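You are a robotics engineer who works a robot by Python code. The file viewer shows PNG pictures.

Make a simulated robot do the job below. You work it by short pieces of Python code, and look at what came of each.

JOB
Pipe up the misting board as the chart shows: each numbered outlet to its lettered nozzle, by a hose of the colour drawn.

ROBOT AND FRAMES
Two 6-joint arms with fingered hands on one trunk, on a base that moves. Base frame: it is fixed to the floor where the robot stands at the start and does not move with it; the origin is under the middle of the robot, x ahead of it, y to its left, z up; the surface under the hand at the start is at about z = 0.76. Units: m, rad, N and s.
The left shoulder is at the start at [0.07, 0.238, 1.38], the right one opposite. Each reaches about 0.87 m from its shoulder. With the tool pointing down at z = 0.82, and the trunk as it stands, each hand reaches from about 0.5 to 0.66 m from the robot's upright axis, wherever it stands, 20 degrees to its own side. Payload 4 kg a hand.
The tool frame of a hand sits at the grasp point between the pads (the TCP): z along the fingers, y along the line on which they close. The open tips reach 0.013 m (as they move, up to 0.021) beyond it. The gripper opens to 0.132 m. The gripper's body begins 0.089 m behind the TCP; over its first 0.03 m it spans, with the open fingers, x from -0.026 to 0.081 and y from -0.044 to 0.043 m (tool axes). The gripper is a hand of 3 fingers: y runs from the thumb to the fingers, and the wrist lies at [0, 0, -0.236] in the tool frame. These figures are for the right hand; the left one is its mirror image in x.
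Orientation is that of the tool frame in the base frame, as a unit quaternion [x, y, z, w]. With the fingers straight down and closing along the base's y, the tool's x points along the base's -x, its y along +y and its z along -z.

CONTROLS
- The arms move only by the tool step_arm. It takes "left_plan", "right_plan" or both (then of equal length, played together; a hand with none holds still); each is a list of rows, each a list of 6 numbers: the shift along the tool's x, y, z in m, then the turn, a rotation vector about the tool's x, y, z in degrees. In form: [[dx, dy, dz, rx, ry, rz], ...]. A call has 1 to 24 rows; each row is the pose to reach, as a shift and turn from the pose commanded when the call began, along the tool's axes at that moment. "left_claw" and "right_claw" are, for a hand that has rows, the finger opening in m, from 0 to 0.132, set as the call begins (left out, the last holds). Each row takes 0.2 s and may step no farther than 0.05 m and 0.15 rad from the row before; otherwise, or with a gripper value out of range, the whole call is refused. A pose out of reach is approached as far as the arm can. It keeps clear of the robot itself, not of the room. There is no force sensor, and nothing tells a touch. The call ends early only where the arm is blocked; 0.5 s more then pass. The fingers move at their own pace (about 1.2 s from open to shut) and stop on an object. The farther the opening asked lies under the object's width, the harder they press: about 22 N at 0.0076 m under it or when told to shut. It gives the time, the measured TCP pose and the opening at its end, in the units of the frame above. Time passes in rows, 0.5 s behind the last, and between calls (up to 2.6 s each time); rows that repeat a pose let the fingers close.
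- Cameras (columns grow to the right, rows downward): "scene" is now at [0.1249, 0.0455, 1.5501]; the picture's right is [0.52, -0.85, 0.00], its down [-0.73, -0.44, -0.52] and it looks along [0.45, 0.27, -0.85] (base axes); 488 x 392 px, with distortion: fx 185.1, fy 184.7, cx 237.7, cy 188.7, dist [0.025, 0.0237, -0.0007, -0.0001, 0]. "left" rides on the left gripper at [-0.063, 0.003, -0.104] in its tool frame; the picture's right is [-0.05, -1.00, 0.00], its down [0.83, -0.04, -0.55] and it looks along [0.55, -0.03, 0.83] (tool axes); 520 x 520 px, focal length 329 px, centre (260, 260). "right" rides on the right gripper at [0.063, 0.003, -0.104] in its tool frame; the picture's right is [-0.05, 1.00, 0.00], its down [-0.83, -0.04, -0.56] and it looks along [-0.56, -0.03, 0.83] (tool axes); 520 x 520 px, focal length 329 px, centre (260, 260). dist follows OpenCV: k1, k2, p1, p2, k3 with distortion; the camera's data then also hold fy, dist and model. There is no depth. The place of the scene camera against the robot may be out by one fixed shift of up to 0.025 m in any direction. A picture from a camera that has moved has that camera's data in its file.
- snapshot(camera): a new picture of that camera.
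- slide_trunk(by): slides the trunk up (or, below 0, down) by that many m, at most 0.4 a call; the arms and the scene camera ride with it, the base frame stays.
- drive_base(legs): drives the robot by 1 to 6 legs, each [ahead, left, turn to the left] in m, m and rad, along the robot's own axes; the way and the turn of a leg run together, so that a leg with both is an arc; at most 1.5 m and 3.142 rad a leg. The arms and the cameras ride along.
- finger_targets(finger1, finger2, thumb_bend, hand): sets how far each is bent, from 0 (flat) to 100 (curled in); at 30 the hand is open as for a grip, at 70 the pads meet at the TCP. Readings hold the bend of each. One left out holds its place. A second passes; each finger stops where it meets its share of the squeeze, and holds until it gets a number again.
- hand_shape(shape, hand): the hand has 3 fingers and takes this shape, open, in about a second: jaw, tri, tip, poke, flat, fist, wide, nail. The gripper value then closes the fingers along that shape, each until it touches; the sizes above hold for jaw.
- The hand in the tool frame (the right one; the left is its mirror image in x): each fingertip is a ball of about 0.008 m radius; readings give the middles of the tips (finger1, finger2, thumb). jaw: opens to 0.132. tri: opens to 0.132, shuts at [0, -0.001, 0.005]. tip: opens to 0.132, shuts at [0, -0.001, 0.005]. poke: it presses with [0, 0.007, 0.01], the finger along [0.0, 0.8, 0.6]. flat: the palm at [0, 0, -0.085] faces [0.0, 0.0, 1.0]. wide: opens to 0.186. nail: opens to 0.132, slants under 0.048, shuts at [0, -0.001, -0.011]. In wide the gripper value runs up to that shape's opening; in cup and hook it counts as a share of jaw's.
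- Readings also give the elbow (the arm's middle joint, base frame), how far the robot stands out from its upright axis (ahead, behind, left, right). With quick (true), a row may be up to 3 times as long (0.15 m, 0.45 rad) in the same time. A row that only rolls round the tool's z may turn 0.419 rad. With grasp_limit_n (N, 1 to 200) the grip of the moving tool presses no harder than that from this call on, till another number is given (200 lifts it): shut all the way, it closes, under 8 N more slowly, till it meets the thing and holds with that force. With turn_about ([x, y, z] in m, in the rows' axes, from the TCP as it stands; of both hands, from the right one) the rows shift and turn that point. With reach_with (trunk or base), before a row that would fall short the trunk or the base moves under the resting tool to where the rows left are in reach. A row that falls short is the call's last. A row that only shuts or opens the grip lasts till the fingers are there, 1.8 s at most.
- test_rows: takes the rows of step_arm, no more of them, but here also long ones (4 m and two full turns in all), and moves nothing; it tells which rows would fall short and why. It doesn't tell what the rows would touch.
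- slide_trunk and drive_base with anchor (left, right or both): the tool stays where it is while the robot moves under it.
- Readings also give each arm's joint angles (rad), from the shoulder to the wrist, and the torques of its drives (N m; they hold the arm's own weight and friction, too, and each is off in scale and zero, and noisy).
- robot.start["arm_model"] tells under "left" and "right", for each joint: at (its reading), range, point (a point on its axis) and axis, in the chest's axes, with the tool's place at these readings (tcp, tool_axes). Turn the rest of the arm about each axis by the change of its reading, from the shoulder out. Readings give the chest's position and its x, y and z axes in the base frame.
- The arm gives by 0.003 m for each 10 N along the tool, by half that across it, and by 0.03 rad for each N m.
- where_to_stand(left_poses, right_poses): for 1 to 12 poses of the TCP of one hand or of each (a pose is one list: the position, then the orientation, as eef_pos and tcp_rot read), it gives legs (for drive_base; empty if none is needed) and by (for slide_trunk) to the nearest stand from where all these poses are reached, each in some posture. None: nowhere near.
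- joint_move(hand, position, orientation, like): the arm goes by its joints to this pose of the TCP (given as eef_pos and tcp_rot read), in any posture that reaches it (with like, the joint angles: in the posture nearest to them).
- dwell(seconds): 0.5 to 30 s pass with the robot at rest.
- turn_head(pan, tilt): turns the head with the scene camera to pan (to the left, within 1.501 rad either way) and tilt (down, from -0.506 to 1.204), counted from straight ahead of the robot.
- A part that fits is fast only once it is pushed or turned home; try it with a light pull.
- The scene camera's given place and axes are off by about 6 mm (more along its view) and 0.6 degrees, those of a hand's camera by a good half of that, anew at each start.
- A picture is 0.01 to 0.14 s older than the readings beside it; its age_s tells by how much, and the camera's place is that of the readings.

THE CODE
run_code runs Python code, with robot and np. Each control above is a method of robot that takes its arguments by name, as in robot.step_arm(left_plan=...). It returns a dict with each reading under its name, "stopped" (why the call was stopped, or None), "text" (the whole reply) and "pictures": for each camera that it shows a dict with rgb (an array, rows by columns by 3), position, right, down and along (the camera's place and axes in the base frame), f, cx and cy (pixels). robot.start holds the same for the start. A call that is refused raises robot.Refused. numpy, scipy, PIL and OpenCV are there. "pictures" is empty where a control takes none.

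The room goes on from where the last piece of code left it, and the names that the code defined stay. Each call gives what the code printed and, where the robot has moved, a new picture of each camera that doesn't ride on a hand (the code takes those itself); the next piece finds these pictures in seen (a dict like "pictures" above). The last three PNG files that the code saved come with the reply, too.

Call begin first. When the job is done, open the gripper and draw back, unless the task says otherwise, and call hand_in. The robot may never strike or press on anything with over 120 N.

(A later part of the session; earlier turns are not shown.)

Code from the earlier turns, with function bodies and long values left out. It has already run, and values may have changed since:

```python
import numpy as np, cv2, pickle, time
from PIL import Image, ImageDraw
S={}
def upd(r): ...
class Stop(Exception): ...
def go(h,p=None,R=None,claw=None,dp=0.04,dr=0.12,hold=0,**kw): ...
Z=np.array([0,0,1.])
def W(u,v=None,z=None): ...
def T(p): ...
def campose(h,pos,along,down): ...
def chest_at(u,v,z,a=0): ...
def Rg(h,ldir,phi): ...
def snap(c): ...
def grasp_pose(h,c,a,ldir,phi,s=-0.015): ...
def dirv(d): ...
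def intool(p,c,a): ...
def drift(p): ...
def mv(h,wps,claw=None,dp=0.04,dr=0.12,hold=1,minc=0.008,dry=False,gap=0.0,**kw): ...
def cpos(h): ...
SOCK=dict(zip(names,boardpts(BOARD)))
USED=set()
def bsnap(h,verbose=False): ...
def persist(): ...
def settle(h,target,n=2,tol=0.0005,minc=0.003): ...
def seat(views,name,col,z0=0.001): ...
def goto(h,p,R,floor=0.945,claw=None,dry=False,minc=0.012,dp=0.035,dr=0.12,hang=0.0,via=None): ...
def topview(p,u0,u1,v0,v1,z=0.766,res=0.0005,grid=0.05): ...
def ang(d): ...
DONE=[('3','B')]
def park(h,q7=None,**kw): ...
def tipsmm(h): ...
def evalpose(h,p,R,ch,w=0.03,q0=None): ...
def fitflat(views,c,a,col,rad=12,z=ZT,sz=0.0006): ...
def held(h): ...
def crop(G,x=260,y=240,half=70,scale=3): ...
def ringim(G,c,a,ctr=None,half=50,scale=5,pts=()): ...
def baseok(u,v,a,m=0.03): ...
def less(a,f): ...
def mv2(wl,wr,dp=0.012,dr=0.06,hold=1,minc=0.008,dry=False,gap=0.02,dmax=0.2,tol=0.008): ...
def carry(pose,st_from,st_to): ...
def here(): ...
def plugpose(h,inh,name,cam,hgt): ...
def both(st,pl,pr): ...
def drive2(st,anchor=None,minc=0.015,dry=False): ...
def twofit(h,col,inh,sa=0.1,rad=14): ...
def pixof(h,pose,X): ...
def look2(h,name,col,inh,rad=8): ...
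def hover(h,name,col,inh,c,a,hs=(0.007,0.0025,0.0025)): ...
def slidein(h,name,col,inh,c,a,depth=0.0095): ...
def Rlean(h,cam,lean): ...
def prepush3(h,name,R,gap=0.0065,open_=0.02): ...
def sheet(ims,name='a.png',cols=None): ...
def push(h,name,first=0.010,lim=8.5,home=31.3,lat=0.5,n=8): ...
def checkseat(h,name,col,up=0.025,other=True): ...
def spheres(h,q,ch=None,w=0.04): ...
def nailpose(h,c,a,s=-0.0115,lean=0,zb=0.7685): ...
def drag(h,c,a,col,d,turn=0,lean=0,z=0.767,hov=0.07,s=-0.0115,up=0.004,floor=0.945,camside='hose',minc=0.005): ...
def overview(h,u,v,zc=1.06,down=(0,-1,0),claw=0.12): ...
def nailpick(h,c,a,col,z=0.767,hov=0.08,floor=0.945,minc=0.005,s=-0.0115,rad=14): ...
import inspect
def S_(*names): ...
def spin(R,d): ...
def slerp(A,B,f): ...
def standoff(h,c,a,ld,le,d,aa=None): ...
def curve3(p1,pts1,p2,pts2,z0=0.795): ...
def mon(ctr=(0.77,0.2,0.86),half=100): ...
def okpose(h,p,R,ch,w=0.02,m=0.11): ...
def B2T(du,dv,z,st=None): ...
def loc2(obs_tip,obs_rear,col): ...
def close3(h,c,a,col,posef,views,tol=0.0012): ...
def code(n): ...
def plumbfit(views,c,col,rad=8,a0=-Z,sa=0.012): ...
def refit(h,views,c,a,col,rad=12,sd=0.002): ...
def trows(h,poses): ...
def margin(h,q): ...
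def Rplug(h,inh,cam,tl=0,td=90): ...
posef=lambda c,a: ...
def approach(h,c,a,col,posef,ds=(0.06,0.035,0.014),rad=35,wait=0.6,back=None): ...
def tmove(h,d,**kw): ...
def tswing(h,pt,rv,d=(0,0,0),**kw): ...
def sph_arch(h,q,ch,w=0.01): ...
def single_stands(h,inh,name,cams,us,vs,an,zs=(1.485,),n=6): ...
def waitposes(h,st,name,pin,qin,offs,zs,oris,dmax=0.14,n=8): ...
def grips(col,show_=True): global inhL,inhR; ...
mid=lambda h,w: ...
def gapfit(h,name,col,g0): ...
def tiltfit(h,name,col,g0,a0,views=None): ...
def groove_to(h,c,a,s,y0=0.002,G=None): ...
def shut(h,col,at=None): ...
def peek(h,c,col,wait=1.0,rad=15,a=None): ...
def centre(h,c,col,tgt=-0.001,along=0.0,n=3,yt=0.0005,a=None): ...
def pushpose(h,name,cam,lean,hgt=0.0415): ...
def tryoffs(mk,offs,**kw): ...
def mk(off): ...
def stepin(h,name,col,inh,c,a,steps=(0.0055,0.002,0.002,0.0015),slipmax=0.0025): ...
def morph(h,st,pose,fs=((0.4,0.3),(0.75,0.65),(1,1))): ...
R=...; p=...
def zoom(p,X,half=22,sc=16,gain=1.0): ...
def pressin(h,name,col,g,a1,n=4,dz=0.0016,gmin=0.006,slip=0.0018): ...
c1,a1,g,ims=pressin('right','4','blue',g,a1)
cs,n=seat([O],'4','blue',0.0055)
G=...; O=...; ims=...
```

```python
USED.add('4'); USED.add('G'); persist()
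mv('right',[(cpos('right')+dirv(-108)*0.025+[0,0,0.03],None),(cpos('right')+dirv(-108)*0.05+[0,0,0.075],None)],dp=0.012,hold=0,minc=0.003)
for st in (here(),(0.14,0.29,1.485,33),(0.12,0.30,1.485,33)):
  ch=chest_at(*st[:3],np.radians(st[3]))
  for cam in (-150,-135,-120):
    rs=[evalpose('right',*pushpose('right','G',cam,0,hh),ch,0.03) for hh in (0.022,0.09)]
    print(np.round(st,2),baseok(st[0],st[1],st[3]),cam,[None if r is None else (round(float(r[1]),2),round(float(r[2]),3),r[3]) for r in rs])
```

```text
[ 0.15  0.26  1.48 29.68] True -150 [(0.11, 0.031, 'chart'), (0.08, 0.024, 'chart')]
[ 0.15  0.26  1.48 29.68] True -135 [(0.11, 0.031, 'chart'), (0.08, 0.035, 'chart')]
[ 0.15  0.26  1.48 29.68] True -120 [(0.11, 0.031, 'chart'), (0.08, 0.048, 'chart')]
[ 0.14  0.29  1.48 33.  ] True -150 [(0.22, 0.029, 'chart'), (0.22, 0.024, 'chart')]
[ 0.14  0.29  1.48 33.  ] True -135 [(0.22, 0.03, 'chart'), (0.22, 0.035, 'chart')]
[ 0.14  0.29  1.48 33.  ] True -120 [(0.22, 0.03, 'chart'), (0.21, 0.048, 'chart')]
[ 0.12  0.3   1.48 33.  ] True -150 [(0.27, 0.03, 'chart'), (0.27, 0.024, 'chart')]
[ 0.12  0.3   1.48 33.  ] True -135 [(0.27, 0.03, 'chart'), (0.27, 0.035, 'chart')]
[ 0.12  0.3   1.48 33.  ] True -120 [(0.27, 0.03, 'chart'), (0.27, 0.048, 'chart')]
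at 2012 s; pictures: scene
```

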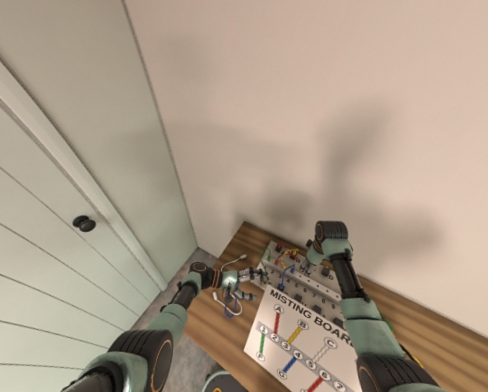

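```python
mv('left',[(cpos('left')+dirv(135)*0.05+[0,0,0.015],None)],dp=0.02,hold=0)
drive2((0.135,0.295,1.485,30))
def comeover(h,name,cam,gap,claw=0.036,side=0.045,minc=0.008):
    p,R=pushpose(h,name,cam,0,gap+0.037); d=dirv(cam)*side
    go(h,claw=claw,hold=0,grasp_limit_n=200); mv(h,[(np.r_[(p+d)[:2],max(cpos(h)[2],p[2]+0.02)],R),(p+d+[0,0,0.008],R)],dp=0.015,dr=0.08,hold=1,minc=minc); im=[Image.fromarray(snap(h)['rgb'])]
    mv(h,[(p+[0,0,0.002],R)],dp=0.008,hold=1,minc=0.003); G=snap(h); return im+[Image.fromarray(G['rgb'])]
ims=comeover('right','G',-130,0.0045); O=bsnap('left'); sheet(ims+[Image.fromarray(O['rgb'])])
```

```text
at [ 0.134  0.299  1.483 29.794]
at 2019 s; pictures: scene, a.png
```

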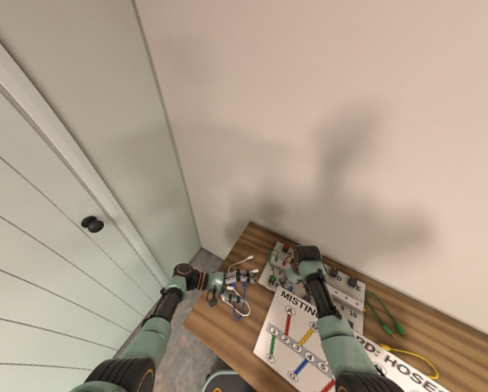

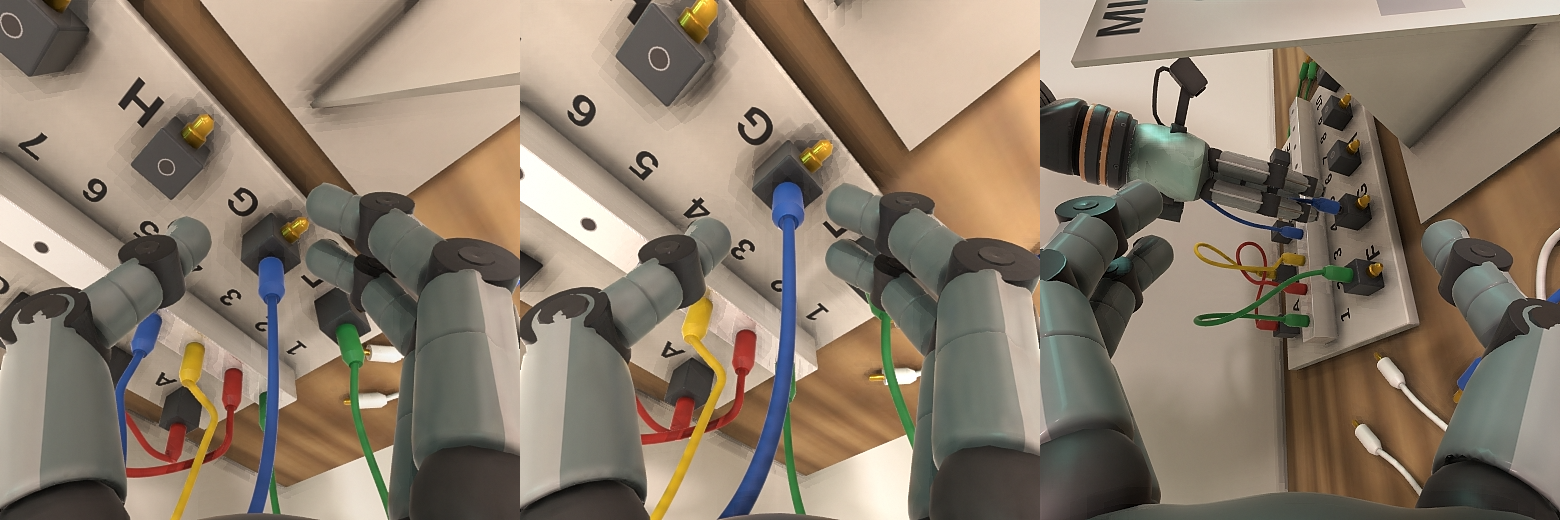

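```python
def prepush4(h,name,R,gap,up=0.0):
    tcp=SOCK[name]+[0,0,gap+0.035]-T(R@np.array([0,0.004,0.0045]))
    mv(h,([(cpos(h)+[0,0,up],None)] if up else [])+[(tcp+[0,0,0.002]-drift(bsnap(h)),R)],dp=0.005,dr=0.05,hold=2,minc=0.003); settle(h,tcp)
    upd(robot.finger_targets(finger1=71,finger2=71,thumb_bend=71,hand=h)); upd(robot.dwell(seconds=0.5)); print('tips',tipsmm(h))
prepush4('right','G',Rlean('right',-130,0),0.0048); G=bsnap('right'); print(G['holes']); ims=[crop(G,260,225,62,4)]
push('right','G'); im,G,O=checkseat('right','G','blue'); sheet(ims+im)
```

```text
tips [[11.6, 5.9, 5.2], [-11.3, 6.3, 3.4], [0.2, -7.6, 4.4]]
['5', 'H']
 tool [ 3.5 -1.8 37. ] defl [0.3 1.  2.7] dtq 2.4 [ 6.  6. -8.]
 tool [ 4.4 -2.5 36.2] defl [1.4 0.8 4.9] dtq 3.9 [ 8.  6. -6.]
 tool [ 2.2 -2.7 31.3] defl [-0.2  0.7  3. ] dtq 2.4 [  1.   7. -10.]
 tool [ 3.3 -3.2 28.3] defl [0.3 0.2 2. ] dtq 2.0 [12.  2. -9.]
seat right [-0.3  0.3  0.1] [42]
seat left [ 0.1  0.1 -0.6] [28]
at 2032 s; pictures: scene, a.png
```

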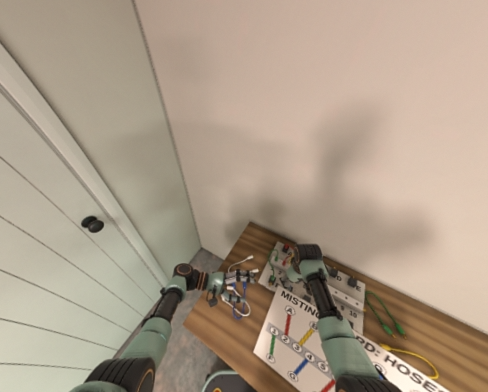

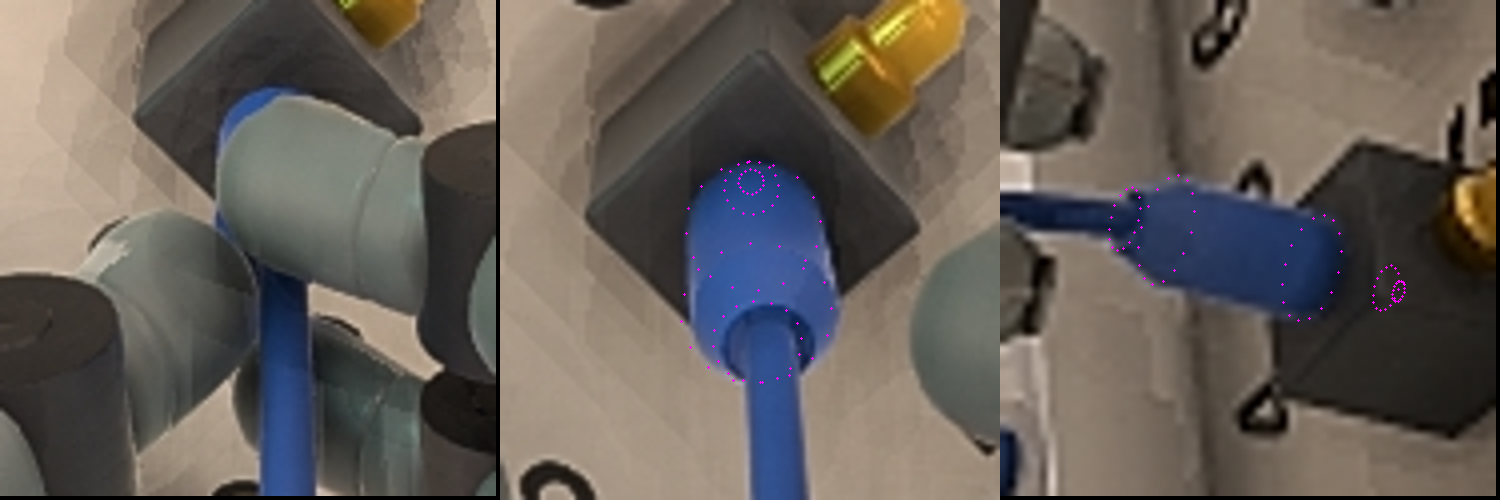

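```python
DONE.append(('4','G')); persist()
for f in ['spin','slerp','B2T','okpose','approach','refit','plumbfit','close3','loc2','Rplug','tmove','tswing','peek','centre','shut','grips','single_stands','waitposes','sph_arch','tiltfit','groove_to','pushpose','tryoffs','stepin','pressin','morph','zoom','comeover','prepush4','Rh','Ra','Rtri','less','tripod','about','settle','single','tri','inhand','pixof']:
    try: open('lib28.py','a').write('\n'+inspect.getsource(globals()[f]))
    except Exception as e: print(f,e)
mv('right',[(cpos('right')+dirv(-125)*0.03+[0,0,0.02],None),(cpos('right')+dirv(-100)*0.07+[0.02,0,0.09],None)],dp=0.012,hold=0,minc=0.003)
goto('left',np.array([0.48,0.58,1.05]),Rg('left',-20,35),claw=0.03); park('right',q7=-1.8)
drive2((0.13,0.29,1.485,0))
p,R=campose('left',W(0.57,0.56,1.08),W(0,0,-1),W(-1,0.3,0)); goto('left',T(p),R,claw=0.13); go('left',hold=2); G=bsnap('left',True)
topview(G,0.36,0.76,0.39,0.68,z=0.766,res=0.0004).save('a.png')
```

```text
no IK for goal [array([-0.18, -0.3 ,  0.  ,  2.08,  0.21, -1.52, -2.52])]
Traceback (most recent call last):
  File "code401", line 6, in <module>
    goto('left',np.array([0.48,0.58,1.05]),Rg('left',-20,35),claw=0.03); park('right',q7=-1.8)
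    ~~~~^^^^^^^^^^^^^^^^^^^^^^^^^^^^^^^^^^^^^^^^^^^^^^^^^^^^^^^^^^^^^^^
Stop: no ik
at 2035 s; pictures: scene
```

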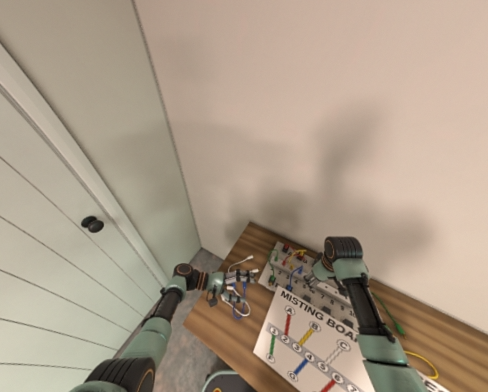

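```python
import time
print(here())
for n in ['park','drive2','goto','nailpick','nailpose','approach','centre','shut','grips']:
    try:
        S_(n)
    except Exception as e:
        print(n,e)
```

```text
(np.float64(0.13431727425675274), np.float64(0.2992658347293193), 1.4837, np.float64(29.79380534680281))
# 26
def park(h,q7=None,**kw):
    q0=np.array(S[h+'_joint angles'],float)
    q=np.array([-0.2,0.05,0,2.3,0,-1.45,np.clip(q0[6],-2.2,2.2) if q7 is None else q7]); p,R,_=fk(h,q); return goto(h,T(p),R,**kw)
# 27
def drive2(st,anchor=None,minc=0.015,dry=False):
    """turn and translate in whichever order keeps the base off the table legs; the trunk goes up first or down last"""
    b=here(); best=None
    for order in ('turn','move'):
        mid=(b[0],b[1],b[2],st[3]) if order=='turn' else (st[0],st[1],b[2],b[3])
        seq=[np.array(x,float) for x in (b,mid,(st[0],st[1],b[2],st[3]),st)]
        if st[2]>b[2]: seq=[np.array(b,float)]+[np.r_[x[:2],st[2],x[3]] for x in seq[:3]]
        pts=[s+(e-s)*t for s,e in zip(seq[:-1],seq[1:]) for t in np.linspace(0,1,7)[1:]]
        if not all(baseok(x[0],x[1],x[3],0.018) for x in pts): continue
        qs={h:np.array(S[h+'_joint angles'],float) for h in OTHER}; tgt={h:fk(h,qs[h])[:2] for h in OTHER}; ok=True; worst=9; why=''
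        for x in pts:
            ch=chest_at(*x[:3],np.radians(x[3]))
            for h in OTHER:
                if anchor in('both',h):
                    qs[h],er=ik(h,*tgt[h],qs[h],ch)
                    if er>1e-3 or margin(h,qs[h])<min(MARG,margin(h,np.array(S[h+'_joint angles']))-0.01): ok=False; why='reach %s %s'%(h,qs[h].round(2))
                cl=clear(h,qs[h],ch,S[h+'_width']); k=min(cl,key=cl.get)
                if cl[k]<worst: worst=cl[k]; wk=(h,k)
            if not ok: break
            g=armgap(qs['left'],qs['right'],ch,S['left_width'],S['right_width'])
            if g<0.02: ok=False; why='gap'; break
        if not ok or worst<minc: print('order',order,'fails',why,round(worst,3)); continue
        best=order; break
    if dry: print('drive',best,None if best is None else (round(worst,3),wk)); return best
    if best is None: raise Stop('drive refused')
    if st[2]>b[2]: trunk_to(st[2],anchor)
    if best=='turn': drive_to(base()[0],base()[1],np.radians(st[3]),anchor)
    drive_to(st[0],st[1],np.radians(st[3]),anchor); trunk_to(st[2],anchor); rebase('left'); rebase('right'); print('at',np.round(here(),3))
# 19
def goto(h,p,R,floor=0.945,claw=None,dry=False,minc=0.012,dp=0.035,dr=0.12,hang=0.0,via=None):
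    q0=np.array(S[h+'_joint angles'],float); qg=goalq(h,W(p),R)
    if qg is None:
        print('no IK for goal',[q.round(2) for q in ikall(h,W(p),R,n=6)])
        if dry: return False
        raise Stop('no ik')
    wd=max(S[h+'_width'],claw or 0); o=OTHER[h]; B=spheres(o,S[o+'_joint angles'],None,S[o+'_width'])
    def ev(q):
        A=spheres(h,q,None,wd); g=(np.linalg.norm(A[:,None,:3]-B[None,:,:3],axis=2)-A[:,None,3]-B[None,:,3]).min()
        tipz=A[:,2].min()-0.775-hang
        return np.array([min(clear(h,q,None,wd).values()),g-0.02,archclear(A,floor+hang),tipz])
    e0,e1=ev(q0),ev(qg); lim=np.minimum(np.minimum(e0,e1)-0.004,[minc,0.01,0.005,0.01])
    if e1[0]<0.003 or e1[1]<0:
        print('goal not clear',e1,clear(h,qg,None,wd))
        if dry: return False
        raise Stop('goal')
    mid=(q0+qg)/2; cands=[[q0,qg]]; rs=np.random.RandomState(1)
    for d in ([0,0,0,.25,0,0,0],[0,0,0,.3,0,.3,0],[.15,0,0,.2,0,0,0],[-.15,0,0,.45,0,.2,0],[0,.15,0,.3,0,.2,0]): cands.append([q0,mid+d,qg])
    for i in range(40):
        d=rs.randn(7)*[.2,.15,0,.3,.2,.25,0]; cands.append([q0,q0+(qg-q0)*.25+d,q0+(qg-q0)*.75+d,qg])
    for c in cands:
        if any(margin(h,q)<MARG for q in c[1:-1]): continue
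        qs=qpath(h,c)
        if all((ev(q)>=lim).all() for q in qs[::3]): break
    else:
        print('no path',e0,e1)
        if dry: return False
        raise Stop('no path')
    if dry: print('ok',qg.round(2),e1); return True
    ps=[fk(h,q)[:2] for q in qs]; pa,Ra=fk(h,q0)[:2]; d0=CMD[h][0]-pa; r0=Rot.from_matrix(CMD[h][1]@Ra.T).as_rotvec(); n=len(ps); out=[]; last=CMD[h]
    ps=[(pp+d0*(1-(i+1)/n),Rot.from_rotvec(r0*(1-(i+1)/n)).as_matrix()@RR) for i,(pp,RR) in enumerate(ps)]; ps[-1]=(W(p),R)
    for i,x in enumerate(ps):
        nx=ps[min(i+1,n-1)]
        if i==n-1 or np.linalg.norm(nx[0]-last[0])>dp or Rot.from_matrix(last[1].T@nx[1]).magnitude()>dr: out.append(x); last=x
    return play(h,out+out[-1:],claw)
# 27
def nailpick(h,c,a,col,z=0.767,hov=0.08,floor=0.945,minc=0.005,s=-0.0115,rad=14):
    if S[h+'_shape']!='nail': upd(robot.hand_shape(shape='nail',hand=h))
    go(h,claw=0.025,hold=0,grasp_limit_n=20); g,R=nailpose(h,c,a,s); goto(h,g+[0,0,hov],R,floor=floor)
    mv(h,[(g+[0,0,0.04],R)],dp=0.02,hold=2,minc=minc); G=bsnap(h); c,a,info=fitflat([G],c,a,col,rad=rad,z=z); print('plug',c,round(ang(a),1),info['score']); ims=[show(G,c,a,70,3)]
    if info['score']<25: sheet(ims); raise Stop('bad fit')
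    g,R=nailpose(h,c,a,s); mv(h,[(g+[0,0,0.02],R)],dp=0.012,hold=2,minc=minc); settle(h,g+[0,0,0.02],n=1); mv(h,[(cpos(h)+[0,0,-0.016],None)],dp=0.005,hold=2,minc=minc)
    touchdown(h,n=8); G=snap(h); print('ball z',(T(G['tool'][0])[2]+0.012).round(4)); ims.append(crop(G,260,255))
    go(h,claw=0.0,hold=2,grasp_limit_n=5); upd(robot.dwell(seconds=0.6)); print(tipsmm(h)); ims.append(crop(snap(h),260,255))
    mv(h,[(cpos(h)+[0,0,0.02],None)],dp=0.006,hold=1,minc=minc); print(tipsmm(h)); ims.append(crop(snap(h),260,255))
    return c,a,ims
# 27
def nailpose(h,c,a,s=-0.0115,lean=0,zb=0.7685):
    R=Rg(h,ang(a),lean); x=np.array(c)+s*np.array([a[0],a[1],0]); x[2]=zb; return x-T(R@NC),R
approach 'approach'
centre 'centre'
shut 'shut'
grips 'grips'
at 2035 s; pictures: none, as the robot has not moved
```

```python
import glob,re,os
print(sorted(glob.glob('/workdir/runs/start0/*'))[:10])
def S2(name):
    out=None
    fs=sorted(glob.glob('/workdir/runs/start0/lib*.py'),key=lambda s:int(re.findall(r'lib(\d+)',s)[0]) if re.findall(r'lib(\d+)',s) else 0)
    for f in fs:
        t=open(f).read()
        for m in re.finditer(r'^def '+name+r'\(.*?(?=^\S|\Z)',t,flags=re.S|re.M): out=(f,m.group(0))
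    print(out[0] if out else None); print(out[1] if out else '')
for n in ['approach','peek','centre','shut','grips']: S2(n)
import inspect
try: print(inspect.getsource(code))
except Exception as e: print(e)
```

```text
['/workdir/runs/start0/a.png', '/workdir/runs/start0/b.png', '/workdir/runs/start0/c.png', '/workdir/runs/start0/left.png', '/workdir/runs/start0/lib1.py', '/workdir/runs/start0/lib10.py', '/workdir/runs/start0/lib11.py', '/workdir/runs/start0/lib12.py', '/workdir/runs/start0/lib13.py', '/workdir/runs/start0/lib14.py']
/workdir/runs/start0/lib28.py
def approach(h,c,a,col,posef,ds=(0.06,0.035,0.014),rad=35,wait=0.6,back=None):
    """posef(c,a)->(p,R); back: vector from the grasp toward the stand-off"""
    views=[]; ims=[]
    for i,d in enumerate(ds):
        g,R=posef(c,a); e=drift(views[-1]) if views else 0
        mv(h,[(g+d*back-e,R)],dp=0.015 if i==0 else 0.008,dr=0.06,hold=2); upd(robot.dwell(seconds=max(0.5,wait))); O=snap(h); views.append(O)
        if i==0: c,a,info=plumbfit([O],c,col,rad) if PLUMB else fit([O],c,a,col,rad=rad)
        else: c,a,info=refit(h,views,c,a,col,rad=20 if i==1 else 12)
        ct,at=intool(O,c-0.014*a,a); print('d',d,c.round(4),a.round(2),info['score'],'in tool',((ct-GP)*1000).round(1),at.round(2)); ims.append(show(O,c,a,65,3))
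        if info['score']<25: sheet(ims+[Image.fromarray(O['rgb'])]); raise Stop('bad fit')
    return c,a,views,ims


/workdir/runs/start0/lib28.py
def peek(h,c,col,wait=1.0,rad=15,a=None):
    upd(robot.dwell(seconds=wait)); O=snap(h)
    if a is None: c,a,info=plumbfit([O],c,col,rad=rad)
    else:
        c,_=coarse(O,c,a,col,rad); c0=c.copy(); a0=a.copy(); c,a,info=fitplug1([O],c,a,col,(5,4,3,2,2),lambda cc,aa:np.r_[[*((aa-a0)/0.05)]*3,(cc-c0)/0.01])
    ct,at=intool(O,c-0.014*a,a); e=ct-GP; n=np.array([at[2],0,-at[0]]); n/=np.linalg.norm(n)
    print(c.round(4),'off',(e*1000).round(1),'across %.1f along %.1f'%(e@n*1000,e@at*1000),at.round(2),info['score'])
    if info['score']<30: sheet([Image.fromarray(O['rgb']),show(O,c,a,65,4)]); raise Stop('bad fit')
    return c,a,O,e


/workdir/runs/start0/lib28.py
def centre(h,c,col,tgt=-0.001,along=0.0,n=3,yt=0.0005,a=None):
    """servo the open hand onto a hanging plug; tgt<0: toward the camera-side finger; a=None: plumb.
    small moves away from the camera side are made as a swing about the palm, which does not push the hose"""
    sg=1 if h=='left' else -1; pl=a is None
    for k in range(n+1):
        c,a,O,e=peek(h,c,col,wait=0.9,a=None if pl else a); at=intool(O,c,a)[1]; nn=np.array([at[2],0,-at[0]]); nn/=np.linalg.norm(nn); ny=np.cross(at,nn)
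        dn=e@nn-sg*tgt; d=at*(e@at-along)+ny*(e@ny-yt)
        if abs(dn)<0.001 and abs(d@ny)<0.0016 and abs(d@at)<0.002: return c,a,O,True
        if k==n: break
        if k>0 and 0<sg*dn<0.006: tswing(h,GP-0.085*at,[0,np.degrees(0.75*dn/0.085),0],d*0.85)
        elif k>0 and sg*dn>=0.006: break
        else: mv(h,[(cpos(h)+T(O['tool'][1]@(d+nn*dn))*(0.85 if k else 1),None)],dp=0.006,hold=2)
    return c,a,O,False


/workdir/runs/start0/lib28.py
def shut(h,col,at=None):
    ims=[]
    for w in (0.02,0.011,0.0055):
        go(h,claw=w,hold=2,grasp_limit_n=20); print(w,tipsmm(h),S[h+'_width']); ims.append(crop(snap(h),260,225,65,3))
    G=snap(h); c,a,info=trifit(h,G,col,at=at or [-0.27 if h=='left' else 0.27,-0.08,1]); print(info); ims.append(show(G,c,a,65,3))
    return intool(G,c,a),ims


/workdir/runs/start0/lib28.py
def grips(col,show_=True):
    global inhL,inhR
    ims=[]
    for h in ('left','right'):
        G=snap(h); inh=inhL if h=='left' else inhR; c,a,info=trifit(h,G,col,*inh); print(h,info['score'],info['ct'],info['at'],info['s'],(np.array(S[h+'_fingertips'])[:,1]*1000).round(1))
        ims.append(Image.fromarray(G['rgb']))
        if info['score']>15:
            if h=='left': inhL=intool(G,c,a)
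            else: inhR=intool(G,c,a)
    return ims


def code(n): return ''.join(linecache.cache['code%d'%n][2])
at 2035 s; pictures: none, as the robot has not moved
```

```python
park('left'); park('right',q7=-1.8); drive2((0.13,0.29,1.485,0))
p,R=campose('left',W(0.57,0.56,1.08),W(0,0,-1),W(-1,0.3,0)); print(p,T(p))
goto('left',T(p),R,claw=0.13) if np.linalg.norm(T(p)-[0.57,0.56,1.0])<np.linalg.norm(p-[0.57,0.56,1.0]) else goto('left',p,R,claw=0.13)
go('left',hold=2)
G=bsnap('left'); topview(G,0.36,0.76,0.39,0.68,z=0.766,res=0.0004).save('a.png'); Image.fromarray(G['rgb']).resize((1040,1040)).save('b.png')
```

```text
Traceback (most recent call last):
  File "code407", line 1, in <module>
    park('left'); park('right',q7=-1.8); drive2((0.13,0.29,1.485,0))
                                         ~~~~~~^^^^^^^^^^^^^^^^^^^^^
Stop: drive refused
at 2041 s; pictures: scene
```

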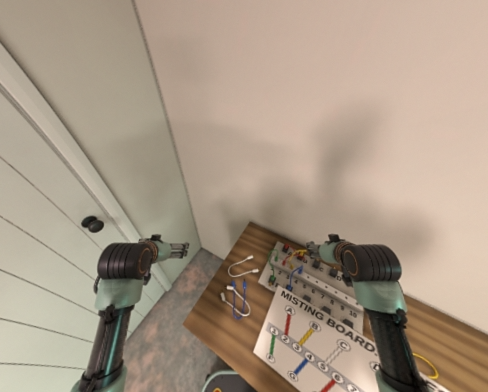

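```python
print(here())
for st in [(0.134,0.299,30),(0.134,0.299,15),(0.134,0.299,0),(0.13,0.29,0),(0.13,0.29,15),(0.13,0.29,30),(0.11,0.27,0),(0.11,0.27,15),(0.11,0.27,30),(0.10,0.26,15),(0.10,0.28,10),(0.08,0.28,10),(0.08,0.28,20)]:
    print(st,baseok(*st,0.018),baseok(*st,0.03))
```

```text
(np.float64(0.13431727425675274), np.float64(0.2992658347293193), 1.4833, np.float64(29.79380534680281))
(0.134, 0.299, 30) True True
(0.134, 0.299, 15) False False
(0.134, 0.299, 0) True True
(0.13, 0.29, 0) True True
(0.13, 0.29, 15) False False
(0.13, 0.29, 30) True True
(0.11, 0.27, 0) True True
(0.11, 0.27, 15) True True
(0.11, 0.27, 30) True True
(0.1, 0.26, 15) True True
(0.1, 0.28, 10) True True
(0.08, 0.28, 10) True True
(0.08, 0.28, 20) True True
at 2041 s; pictures: none, as the robot has not moved
```

```python
drive2((0.11,0.27,1.485,30)); drive2((0.11,0.27,1.485,0)); drive2((0.13,0.29,1.485,0))
p,R=campose('left',W(0.57,0.56,1.08),W(0,0,-1),W(-1,0.3,0)); print(p,T(p)); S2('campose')
```

```text
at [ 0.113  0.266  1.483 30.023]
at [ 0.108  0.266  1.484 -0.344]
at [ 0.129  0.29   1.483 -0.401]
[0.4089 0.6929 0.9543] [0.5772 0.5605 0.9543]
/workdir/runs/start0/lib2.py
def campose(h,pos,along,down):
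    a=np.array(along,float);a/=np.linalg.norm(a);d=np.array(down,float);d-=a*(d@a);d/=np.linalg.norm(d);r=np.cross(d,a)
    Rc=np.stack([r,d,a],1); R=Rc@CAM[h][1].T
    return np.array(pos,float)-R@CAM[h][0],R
at 2047 s; pictures: scene
```

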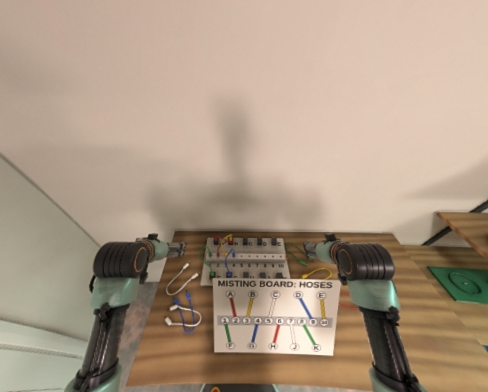

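```python
goto('left',T(p),R,claw=0.13)
go('left',hold=2)
G=bsnap('left'); topview(G,0.36,0.76,0.39,0.68,z=0.766,res=0.0004).save('a.png'); Image.fromarray(G['rgb']).resize((1040,1040)).save('b.png')
```

```text
at 2055 s; pictures: scene, a.png, b.png
```

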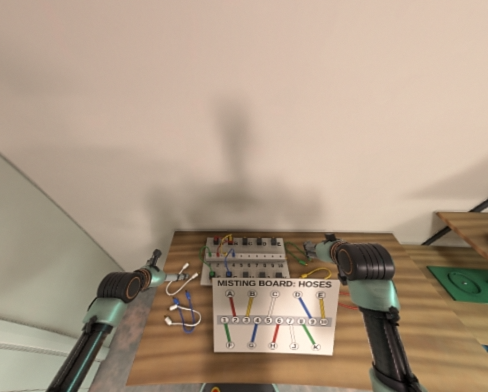

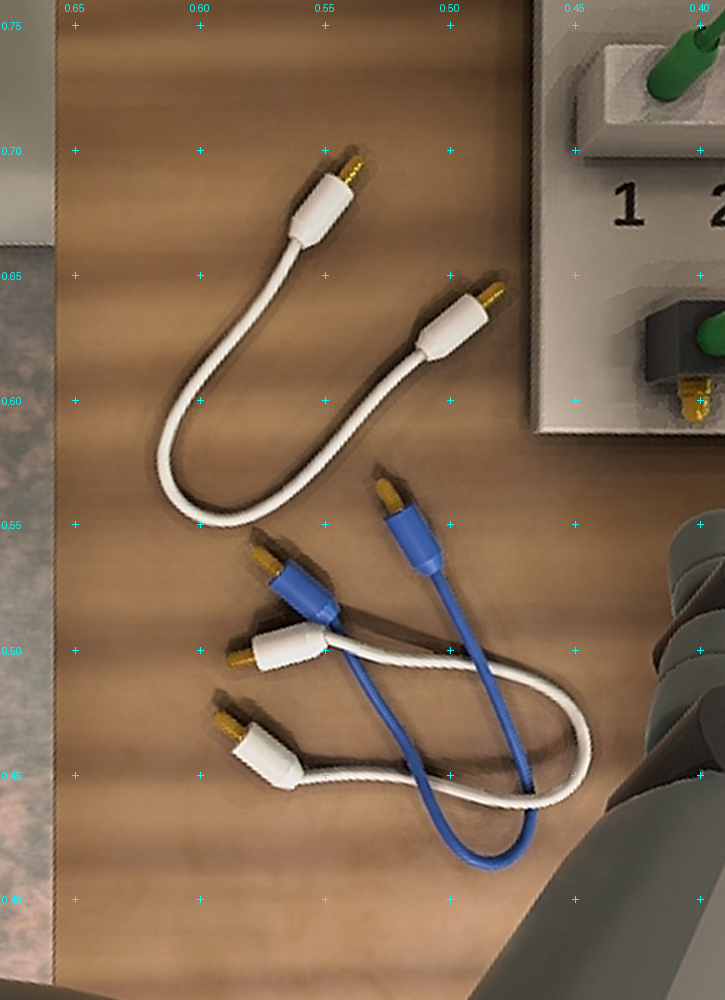

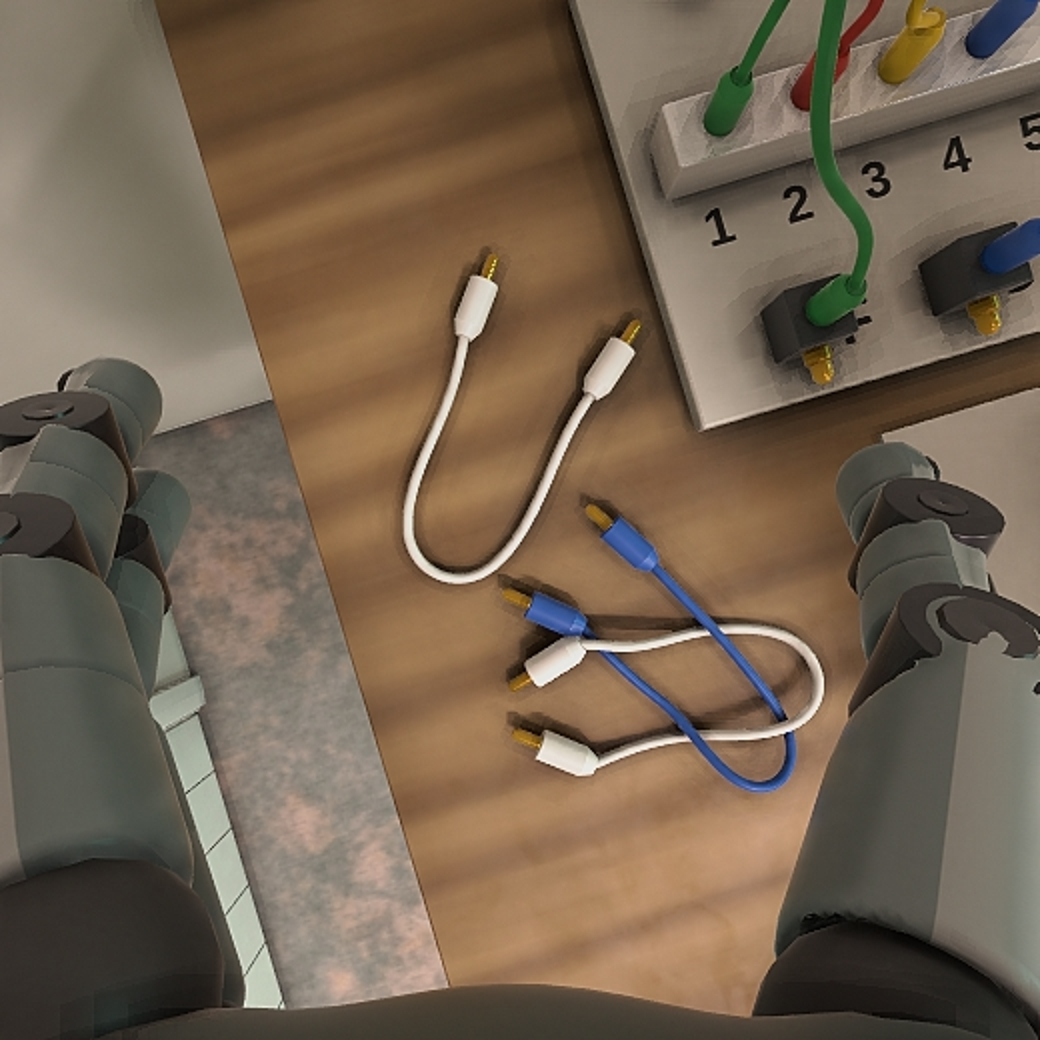

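```python
c,a,info=fitflat([G],[0.684,0.545,0.767],dirv(-35),'white',rad=6,z=0.767); print(c,ang(a),info['score'])
g,R=nailpose('left',c,a); ch=chest_at(*here()[:3],np.radians(here()[3]))
for st in ((0.129,0.29,1.483,0),(0.129,0.29,1.44,0),(0.129,0.29,1.40,0),(0.18,0.29,1.44,0),(0.2,0.29,1.46,0)):
    ch=chest_at(*st[:3],np.radians(st[3])); print(st,baseok(st[0],st[1],st[3]),[ (None if r is None else (r[0].round(2),round(r[1],2),round(r[2],3),r[3])) for r in (evalpose('left',g,R,ch,0.03),evalpose('left',g+[0,0,0.1],R,ch,0.03))])
st=(0.063,0.235,1.485,0)
for du in (0.66,0.69):
  for dv in (0.02,0.0):
    for z in (1.27,):
        pl=B2T(du,dv,z,st)
        for ld,le in ((-68,62),(-60,66)):
            print(du,dv,z,ld,le,end=' '); both(st,(pl,Rg('left',ld,le)),grasp_pose('right',pl+[-0.01,0.025,-0.27],-Z,66,33,-0.014))
```

```text
[0.6856 0.5447 0.767 ] -36.226625397241826 40.9
(0.129, 0.29, 1.483, 0) True [None, (array([ 0.55,  0.04,  0.  ,  0.68,  0.04, -1.23, -2.24]), np.float64(0.36), np.float64(0.157), 'chart')]
(0.129, 0.29, 1.44, 0) True [None, (array([ 0.47,  0.05,  0.  ,  0.95,  0.04, -1.42, -2.23]), np.float64(0.34), np.float64(0.14), 'chart')]
(0.129, 0.29, 1.4, 0) True [(array([ 0.61,  0.04,  0.  ,  0.52,  0.04, -1.13, -2.24]), np.float64(0.37), np.float64(0.096), 'table'), (array([ 0.44,  0.05,  0.  ,  1.12,  0.05, -1.57, -2.23]), np.float64(0.34), np.float64(0.128), 'chart')]
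(0.18, 0.29, 1.44, 0) True [(array([ 0.43,  0.04,  0.  ,  0.67,  0.04, -1.1 , -2.24]), np.float64(0.33), np.float64(0.096), 'table'), (array([ 0.27,  0.06,  0.  ,  1.24,  0.05, -1.51, -2.22]), np.float64(0.31), np.float64(0.133), 'chart')]
(0.2, 0.29, 1.46, 0) True [(array([ 0.39,  0.04,  0.  ,  0.65,  0.05, -1.05, -2.24]), np.float64(0.32), np.float64(0.096), 'table'), (array([ 0.21,  0.06,  0.  ,  1.25,  0.06, -1.47, -2.22]), np.float64(0.31), np.float64(0.137), 'chart')]
0.66 0.02 1.27 -68 62 (0.063, 0.235, 1.485, 0) True L ([0.67, -0.06, 0.0, 1.4, 0.91, -1.5, -2.52], 0.29, 0.118, 'wall') R ([0.73, -0.29, 0.0, 0.71, 0.29, -1.15, -2.64], 0.08, 0.122, 'wall') gap 0.041 d 0.253
0.66 0.02 1.27 -60 66 (0.063, 0.235, 1.485, 0) True L ([0.57, -0.08, 0.0, 1.53, 0.86, -1.38, -2.43], 0.24, 0.126, 'wall') R ([0.73, -0.29, 0.0, 0.71, 0.29, -1.15, -2.64], 0.08, 0.122, 'wall') gap 0.04 d 0.253
0.66 0.0 1.27 -68 62 (0.063, 0.235, 1.485, 0) True L ([0.68, -0.11, 0.0, 1.39, 0.86, -1.49, -2.51], 0.24, 0.118, 'wall') R ([0.71, -0.25, 0.0, 0.77, 0.31, -1.19, -2.66], 0.1, 0.122, 'wall') gap 0.041 d 0.253
0.66 0.0 1.27 -60 66 (0.063, 0.235, 1.485, 0) True L ([0.57, -0.14, 0.0, 1.52, 0.8, -1.37, -2.44], 0.18, 0.126, 'wall') R ([0.71, -0.25, 0.0, 0.77, 0.31, -1.19, -2.66], 0.1, 0.122, 'wall') gap 0.039 d 0.253
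0.69 0.02 1.27 -68 62 (0.063, 0.235, 1.485, 0) True L ([0.77, -0.05, 0.0, 1.23, 0.92, -1.45, -2.57], 0.32, 0.088, 'wall') R None gap None d 0.253
0.69 0.02 1.27 -60 66 (0.063, 0.235, 1.485, 0) True L ([0.66, -0.07, 0.0, 1.38, 0.88, -1.33, -2.48], 0.27, 0.096, 'wall') R None gap None d 0.253
0.69 0.0 1.27 -68 62 (0.063, 0.235, 1.485, 0) True L ([0.77, -0.09, 0.0, 1.22, 0.88, -1.43, -2.57], 0.28, 0.088, 'wall') R ([0.99, -0.23, 0.0, 0.25, 0.42, -0.97, -2.74], 0.1, 0.092, 'wall') gap 0.039 d 0.253
0.69 0.0 1.27 -60 66 (0.063, 0.235, 1.485, 0) True L ([0.66, -0.12, 0.0, 1.37, 0.83, -1.32, -2.48], 0.22, 0.096, 'wall') R ([0.99, -0.23, 0.0, 0.25, 0.42, -0.97, -2.74], 0.1, 0.092, 'wall') gap 0.038 d 0.253
at 2055 s; pictures: none, as the robot has not moved
```

```python
drive2((0.18,0.29,1.44,0))
c,a,ims=nailpick('left',c,a,'white'); sheet(ims); print(held('left'),cpos('left'))
d0=ang(a); p0=cpos('left')
LIFT=[(np.array([0.672,0.555,0.85]),Rg('left',d0,12)),(np.array([0.66,0.56,0.94]),Rg('left',d0,32)),(np.array([0.67,0.555,1.05]),Rg('left',d0-8,50)),(np.array([0.72,0.545,1.15]),Rg('left',-55,60))]
mv('left',LIFT,dry=True)
```

```text
at [ 0.181  0.291  1.441 -0.458]
plug [0.6834 0.5453 0.767 ] -37.8 82.4
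ball z 0.7687
[[-10.9, 11.4, -11.6], [12.0, 11.4, -11.1], [0.2, -15.8, -11.1]]
[[-10.9, 11.4, -11.6], [12.0, 11.4, -11.1], [0.1, -15.7, -11.5]]
0.0271 [0.6741 0.5552 0.7755]
left err 0.0000 margin 0.35 clear 0.114 board armgap 0.355 q [ 0.05  0.77  0.    1.83  1.56 -1.06 -2.45]
at 2082 s; pictures: scene, a.png
```

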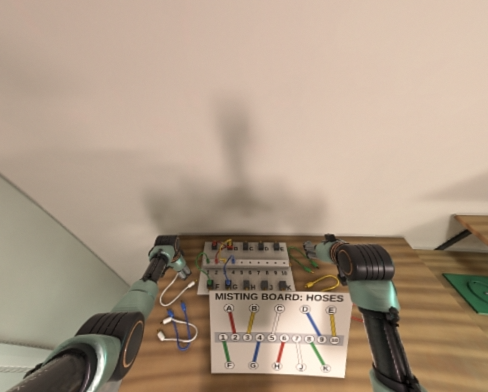

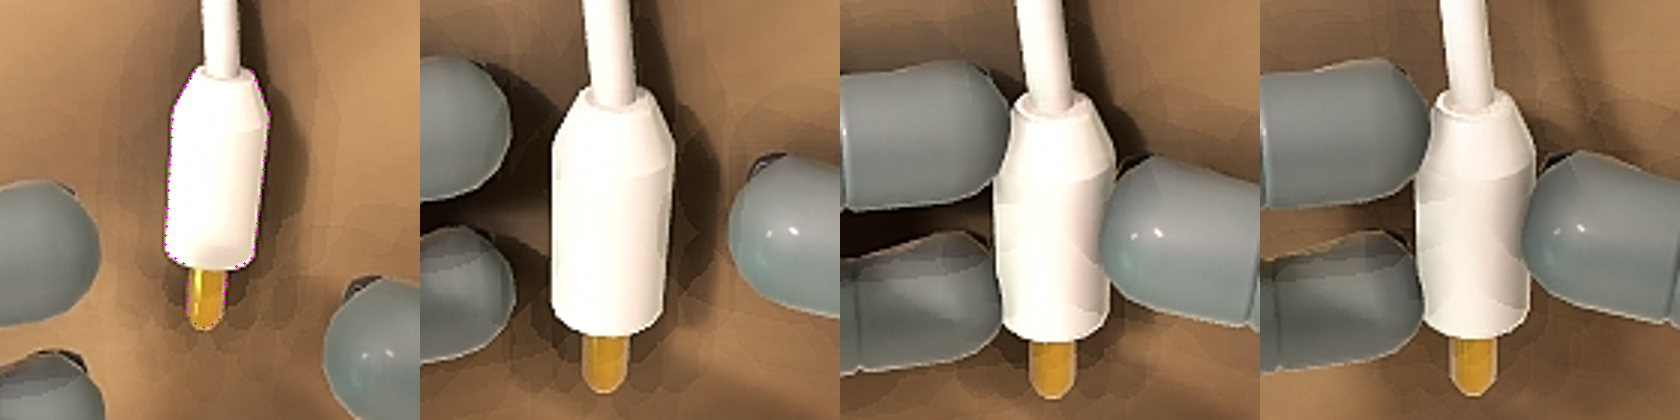

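```python
def liftup(h,wps,dp=0.014,dr=0.06):
    ims=[]
    for wp in wps:
        mv(h,[wp],dp=dp,dr=dr,hold=0); G=snap(h); ims.append(Image.fromarray(G['rgb']).resize((390,390))); print(cpos(h),tipsmm(h))
        if held(h)<0.021: sheet(ims); raise Stop('lost')
    return ims
ims=liftup('left',LIFT); sheet(ims)
```

```text
[0.672 0.555 0.85 ] [[-10.9, 11.4, -11.6], [12.0, 11.4, -11.1], [0.1, -15.7, -11.5]]
[0.66 0.56 0.94] [[-10.9, 11.4, -11.6], [12.0, 11.4, -11.1], [0.1, -15.7, -11.5]]
[0.67  0.555 1.05 ] [[-12.8, 12.2, -11.2], [11.9, 12.5, -9.9], [0.9, -15.4, -11.2]]
[0.72  0.545 1.15 ] [[-12.8, 12.2, -11.2], [11.4, 11.3, -11.2], [0.9, -15.4, -11.2]]
at 2091 s; pictures: scene, a.png
```

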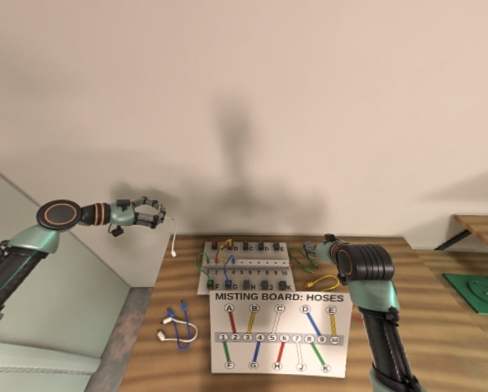

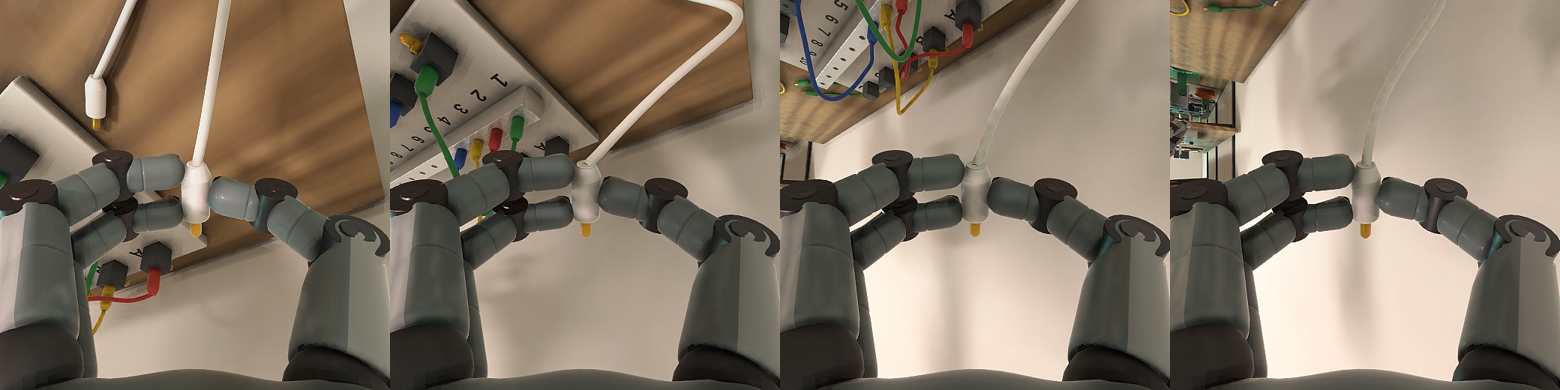

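```python
drive2((0.063,0.235,1.485,0)); print(tipsmm('left'),cpos('left'))
if S['right_shape']!='jaw': upd(robot.hand_shape(shape='jaw',hand='right'))
LD,LE=66,33; posef=lambda c,a:grasp_pose('right',c,-Z,LD,LE,-0.014); back=-dirv(LD)+[0,0,0.1]
pl=B2T(0.665,-0.012,1.285); Rl=Rg('left',-68,62)
g,R=posef(pl+[-0.005,0.01,-0.27],-Z); goto('right',g+0.12*back,R,claw=0.034)
wps=[(np.array([0.68,0.43,1.275]),Rg('left',-62,62)),(pl,Rl)]; mv('left',wps,dry=True)
mv('left',wps,dp=0.02,dr=0.06,hold=2); upd(robot.dwell(seconds=1.0)); print(tipsmm('left'))
GL=snap('left'); GR=snap('right'); sheet([Image.fromarray(GL['rgb']),Image.fromarray(GR['rgb'])])
```

```text
at [ 0.06   0.239  1.482 -0.172]
[[-11.6, 12.0, -10.9], [12.1, 12.0, -11.4], [0.9, -15.4, -11.2]] [0.6048 0.4865 1.1926]
left err 0.0000 margin 0.23 clear 0.112 wall armgap 0.175 q [ 0.7  -0.13  0.    1.42  0.83 -1.51 -2.47]
[[-12.1, 11.1, -10.7], [12.1, 12.0, -11.4], [0.9, -15.4, -11.2]]
at 2105 s; pictures: scene, a.png
```

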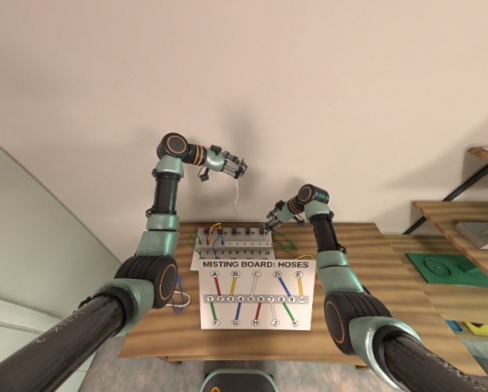

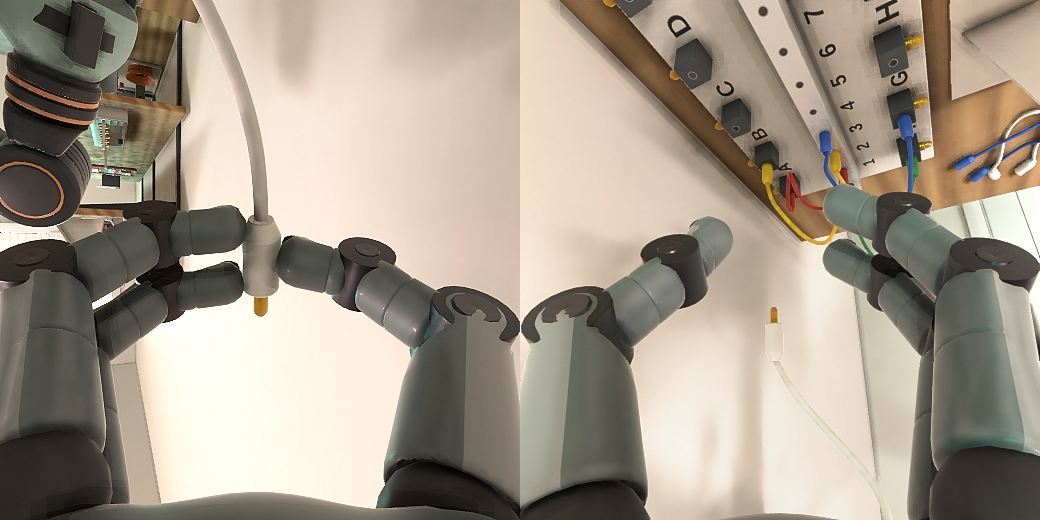

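```python
P=snap('scene'); GR=snap('right')
sheet([crop(P,237,195,26,10),crop(GR,254,335,52,5)])
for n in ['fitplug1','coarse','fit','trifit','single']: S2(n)
```

```text
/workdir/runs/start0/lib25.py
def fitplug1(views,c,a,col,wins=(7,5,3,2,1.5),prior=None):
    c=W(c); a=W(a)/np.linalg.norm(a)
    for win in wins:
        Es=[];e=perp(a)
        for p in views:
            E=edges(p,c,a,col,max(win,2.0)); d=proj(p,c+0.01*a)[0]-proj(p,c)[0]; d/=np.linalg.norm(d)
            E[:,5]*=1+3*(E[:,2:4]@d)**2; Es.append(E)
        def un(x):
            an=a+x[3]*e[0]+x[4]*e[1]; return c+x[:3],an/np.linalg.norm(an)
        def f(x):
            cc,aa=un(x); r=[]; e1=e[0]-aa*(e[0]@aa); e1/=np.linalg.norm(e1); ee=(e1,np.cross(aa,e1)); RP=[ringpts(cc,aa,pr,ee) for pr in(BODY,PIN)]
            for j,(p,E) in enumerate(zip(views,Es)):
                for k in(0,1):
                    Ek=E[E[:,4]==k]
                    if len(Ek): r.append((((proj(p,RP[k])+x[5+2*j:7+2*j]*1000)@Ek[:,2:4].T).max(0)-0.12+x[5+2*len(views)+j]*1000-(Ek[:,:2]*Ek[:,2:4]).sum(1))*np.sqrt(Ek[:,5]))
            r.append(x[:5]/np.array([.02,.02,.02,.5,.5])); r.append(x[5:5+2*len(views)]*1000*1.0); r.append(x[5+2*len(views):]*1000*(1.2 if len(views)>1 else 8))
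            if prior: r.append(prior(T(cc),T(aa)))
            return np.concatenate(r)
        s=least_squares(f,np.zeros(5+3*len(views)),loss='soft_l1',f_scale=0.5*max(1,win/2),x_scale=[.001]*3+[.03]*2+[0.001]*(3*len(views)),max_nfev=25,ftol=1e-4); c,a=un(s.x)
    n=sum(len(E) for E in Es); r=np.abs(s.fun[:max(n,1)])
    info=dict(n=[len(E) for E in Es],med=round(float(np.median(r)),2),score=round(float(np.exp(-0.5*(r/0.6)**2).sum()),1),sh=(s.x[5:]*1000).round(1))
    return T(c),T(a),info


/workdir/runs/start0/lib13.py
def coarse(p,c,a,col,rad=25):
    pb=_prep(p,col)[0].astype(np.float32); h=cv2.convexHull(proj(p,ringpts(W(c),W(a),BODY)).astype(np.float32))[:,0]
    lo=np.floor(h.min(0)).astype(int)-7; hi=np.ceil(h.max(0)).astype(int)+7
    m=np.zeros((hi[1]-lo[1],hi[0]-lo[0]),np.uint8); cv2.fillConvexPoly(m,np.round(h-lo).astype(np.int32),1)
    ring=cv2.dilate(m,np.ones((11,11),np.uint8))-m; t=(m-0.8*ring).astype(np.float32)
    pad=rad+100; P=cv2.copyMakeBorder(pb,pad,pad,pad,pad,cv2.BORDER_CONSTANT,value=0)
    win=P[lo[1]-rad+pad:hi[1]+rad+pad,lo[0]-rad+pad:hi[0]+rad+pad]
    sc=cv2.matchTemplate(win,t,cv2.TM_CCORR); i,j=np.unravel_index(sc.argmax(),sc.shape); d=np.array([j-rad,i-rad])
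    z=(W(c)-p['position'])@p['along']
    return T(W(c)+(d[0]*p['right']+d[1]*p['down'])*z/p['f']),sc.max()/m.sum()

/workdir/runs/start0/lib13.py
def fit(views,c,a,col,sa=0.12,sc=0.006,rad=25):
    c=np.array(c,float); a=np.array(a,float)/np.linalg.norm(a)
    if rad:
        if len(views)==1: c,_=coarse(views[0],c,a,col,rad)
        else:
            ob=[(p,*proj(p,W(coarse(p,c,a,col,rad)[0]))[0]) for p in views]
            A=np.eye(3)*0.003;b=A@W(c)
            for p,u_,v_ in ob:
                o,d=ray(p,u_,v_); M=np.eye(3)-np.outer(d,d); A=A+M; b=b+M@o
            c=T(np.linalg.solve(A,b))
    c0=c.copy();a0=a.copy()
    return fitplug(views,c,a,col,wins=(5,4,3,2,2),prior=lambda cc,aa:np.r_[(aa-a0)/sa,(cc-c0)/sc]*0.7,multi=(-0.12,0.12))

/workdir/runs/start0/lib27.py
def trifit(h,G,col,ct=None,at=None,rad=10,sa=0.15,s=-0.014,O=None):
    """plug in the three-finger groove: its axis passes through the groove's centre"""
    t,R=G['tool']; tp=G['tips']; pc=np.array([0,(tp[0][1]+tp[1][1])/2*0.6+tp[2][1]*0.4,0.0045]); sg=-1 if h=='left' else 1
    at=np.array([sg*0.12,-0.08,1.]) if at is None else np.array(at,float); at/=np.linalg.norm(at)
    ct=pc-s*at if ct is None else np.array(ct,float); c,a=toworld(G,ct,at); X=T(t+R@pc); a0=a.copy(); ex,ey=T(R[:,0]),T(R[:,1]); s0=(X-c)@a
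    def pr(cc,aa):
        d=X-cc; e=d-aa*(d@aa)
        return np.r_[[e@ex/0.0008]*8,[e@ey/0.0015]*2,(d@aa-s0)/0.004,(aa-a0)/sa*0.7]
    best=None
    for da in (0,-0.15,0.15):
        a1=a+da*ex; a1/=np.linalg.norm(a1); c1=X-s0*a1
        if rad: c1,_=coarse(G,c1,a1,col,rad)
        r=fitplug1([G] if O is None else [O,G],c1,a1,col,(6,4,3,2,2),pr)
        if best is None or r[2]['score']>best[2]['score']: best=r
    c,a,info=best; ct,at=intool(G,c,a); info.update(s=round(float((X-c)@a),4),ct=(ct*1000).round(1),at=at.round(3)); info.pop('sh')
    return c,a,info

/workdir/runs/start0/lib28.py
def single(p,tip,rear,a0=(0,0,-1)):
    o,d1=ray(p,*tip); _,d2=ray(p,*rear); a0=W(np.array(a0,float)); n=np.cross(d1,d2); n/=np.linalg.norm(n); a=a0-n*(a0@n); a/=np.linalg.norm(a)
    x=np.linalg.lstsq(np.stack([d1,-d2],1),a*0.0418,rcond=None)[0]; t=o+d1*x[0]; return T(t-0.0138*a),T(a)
at 2105 s; pictures: a.png
```

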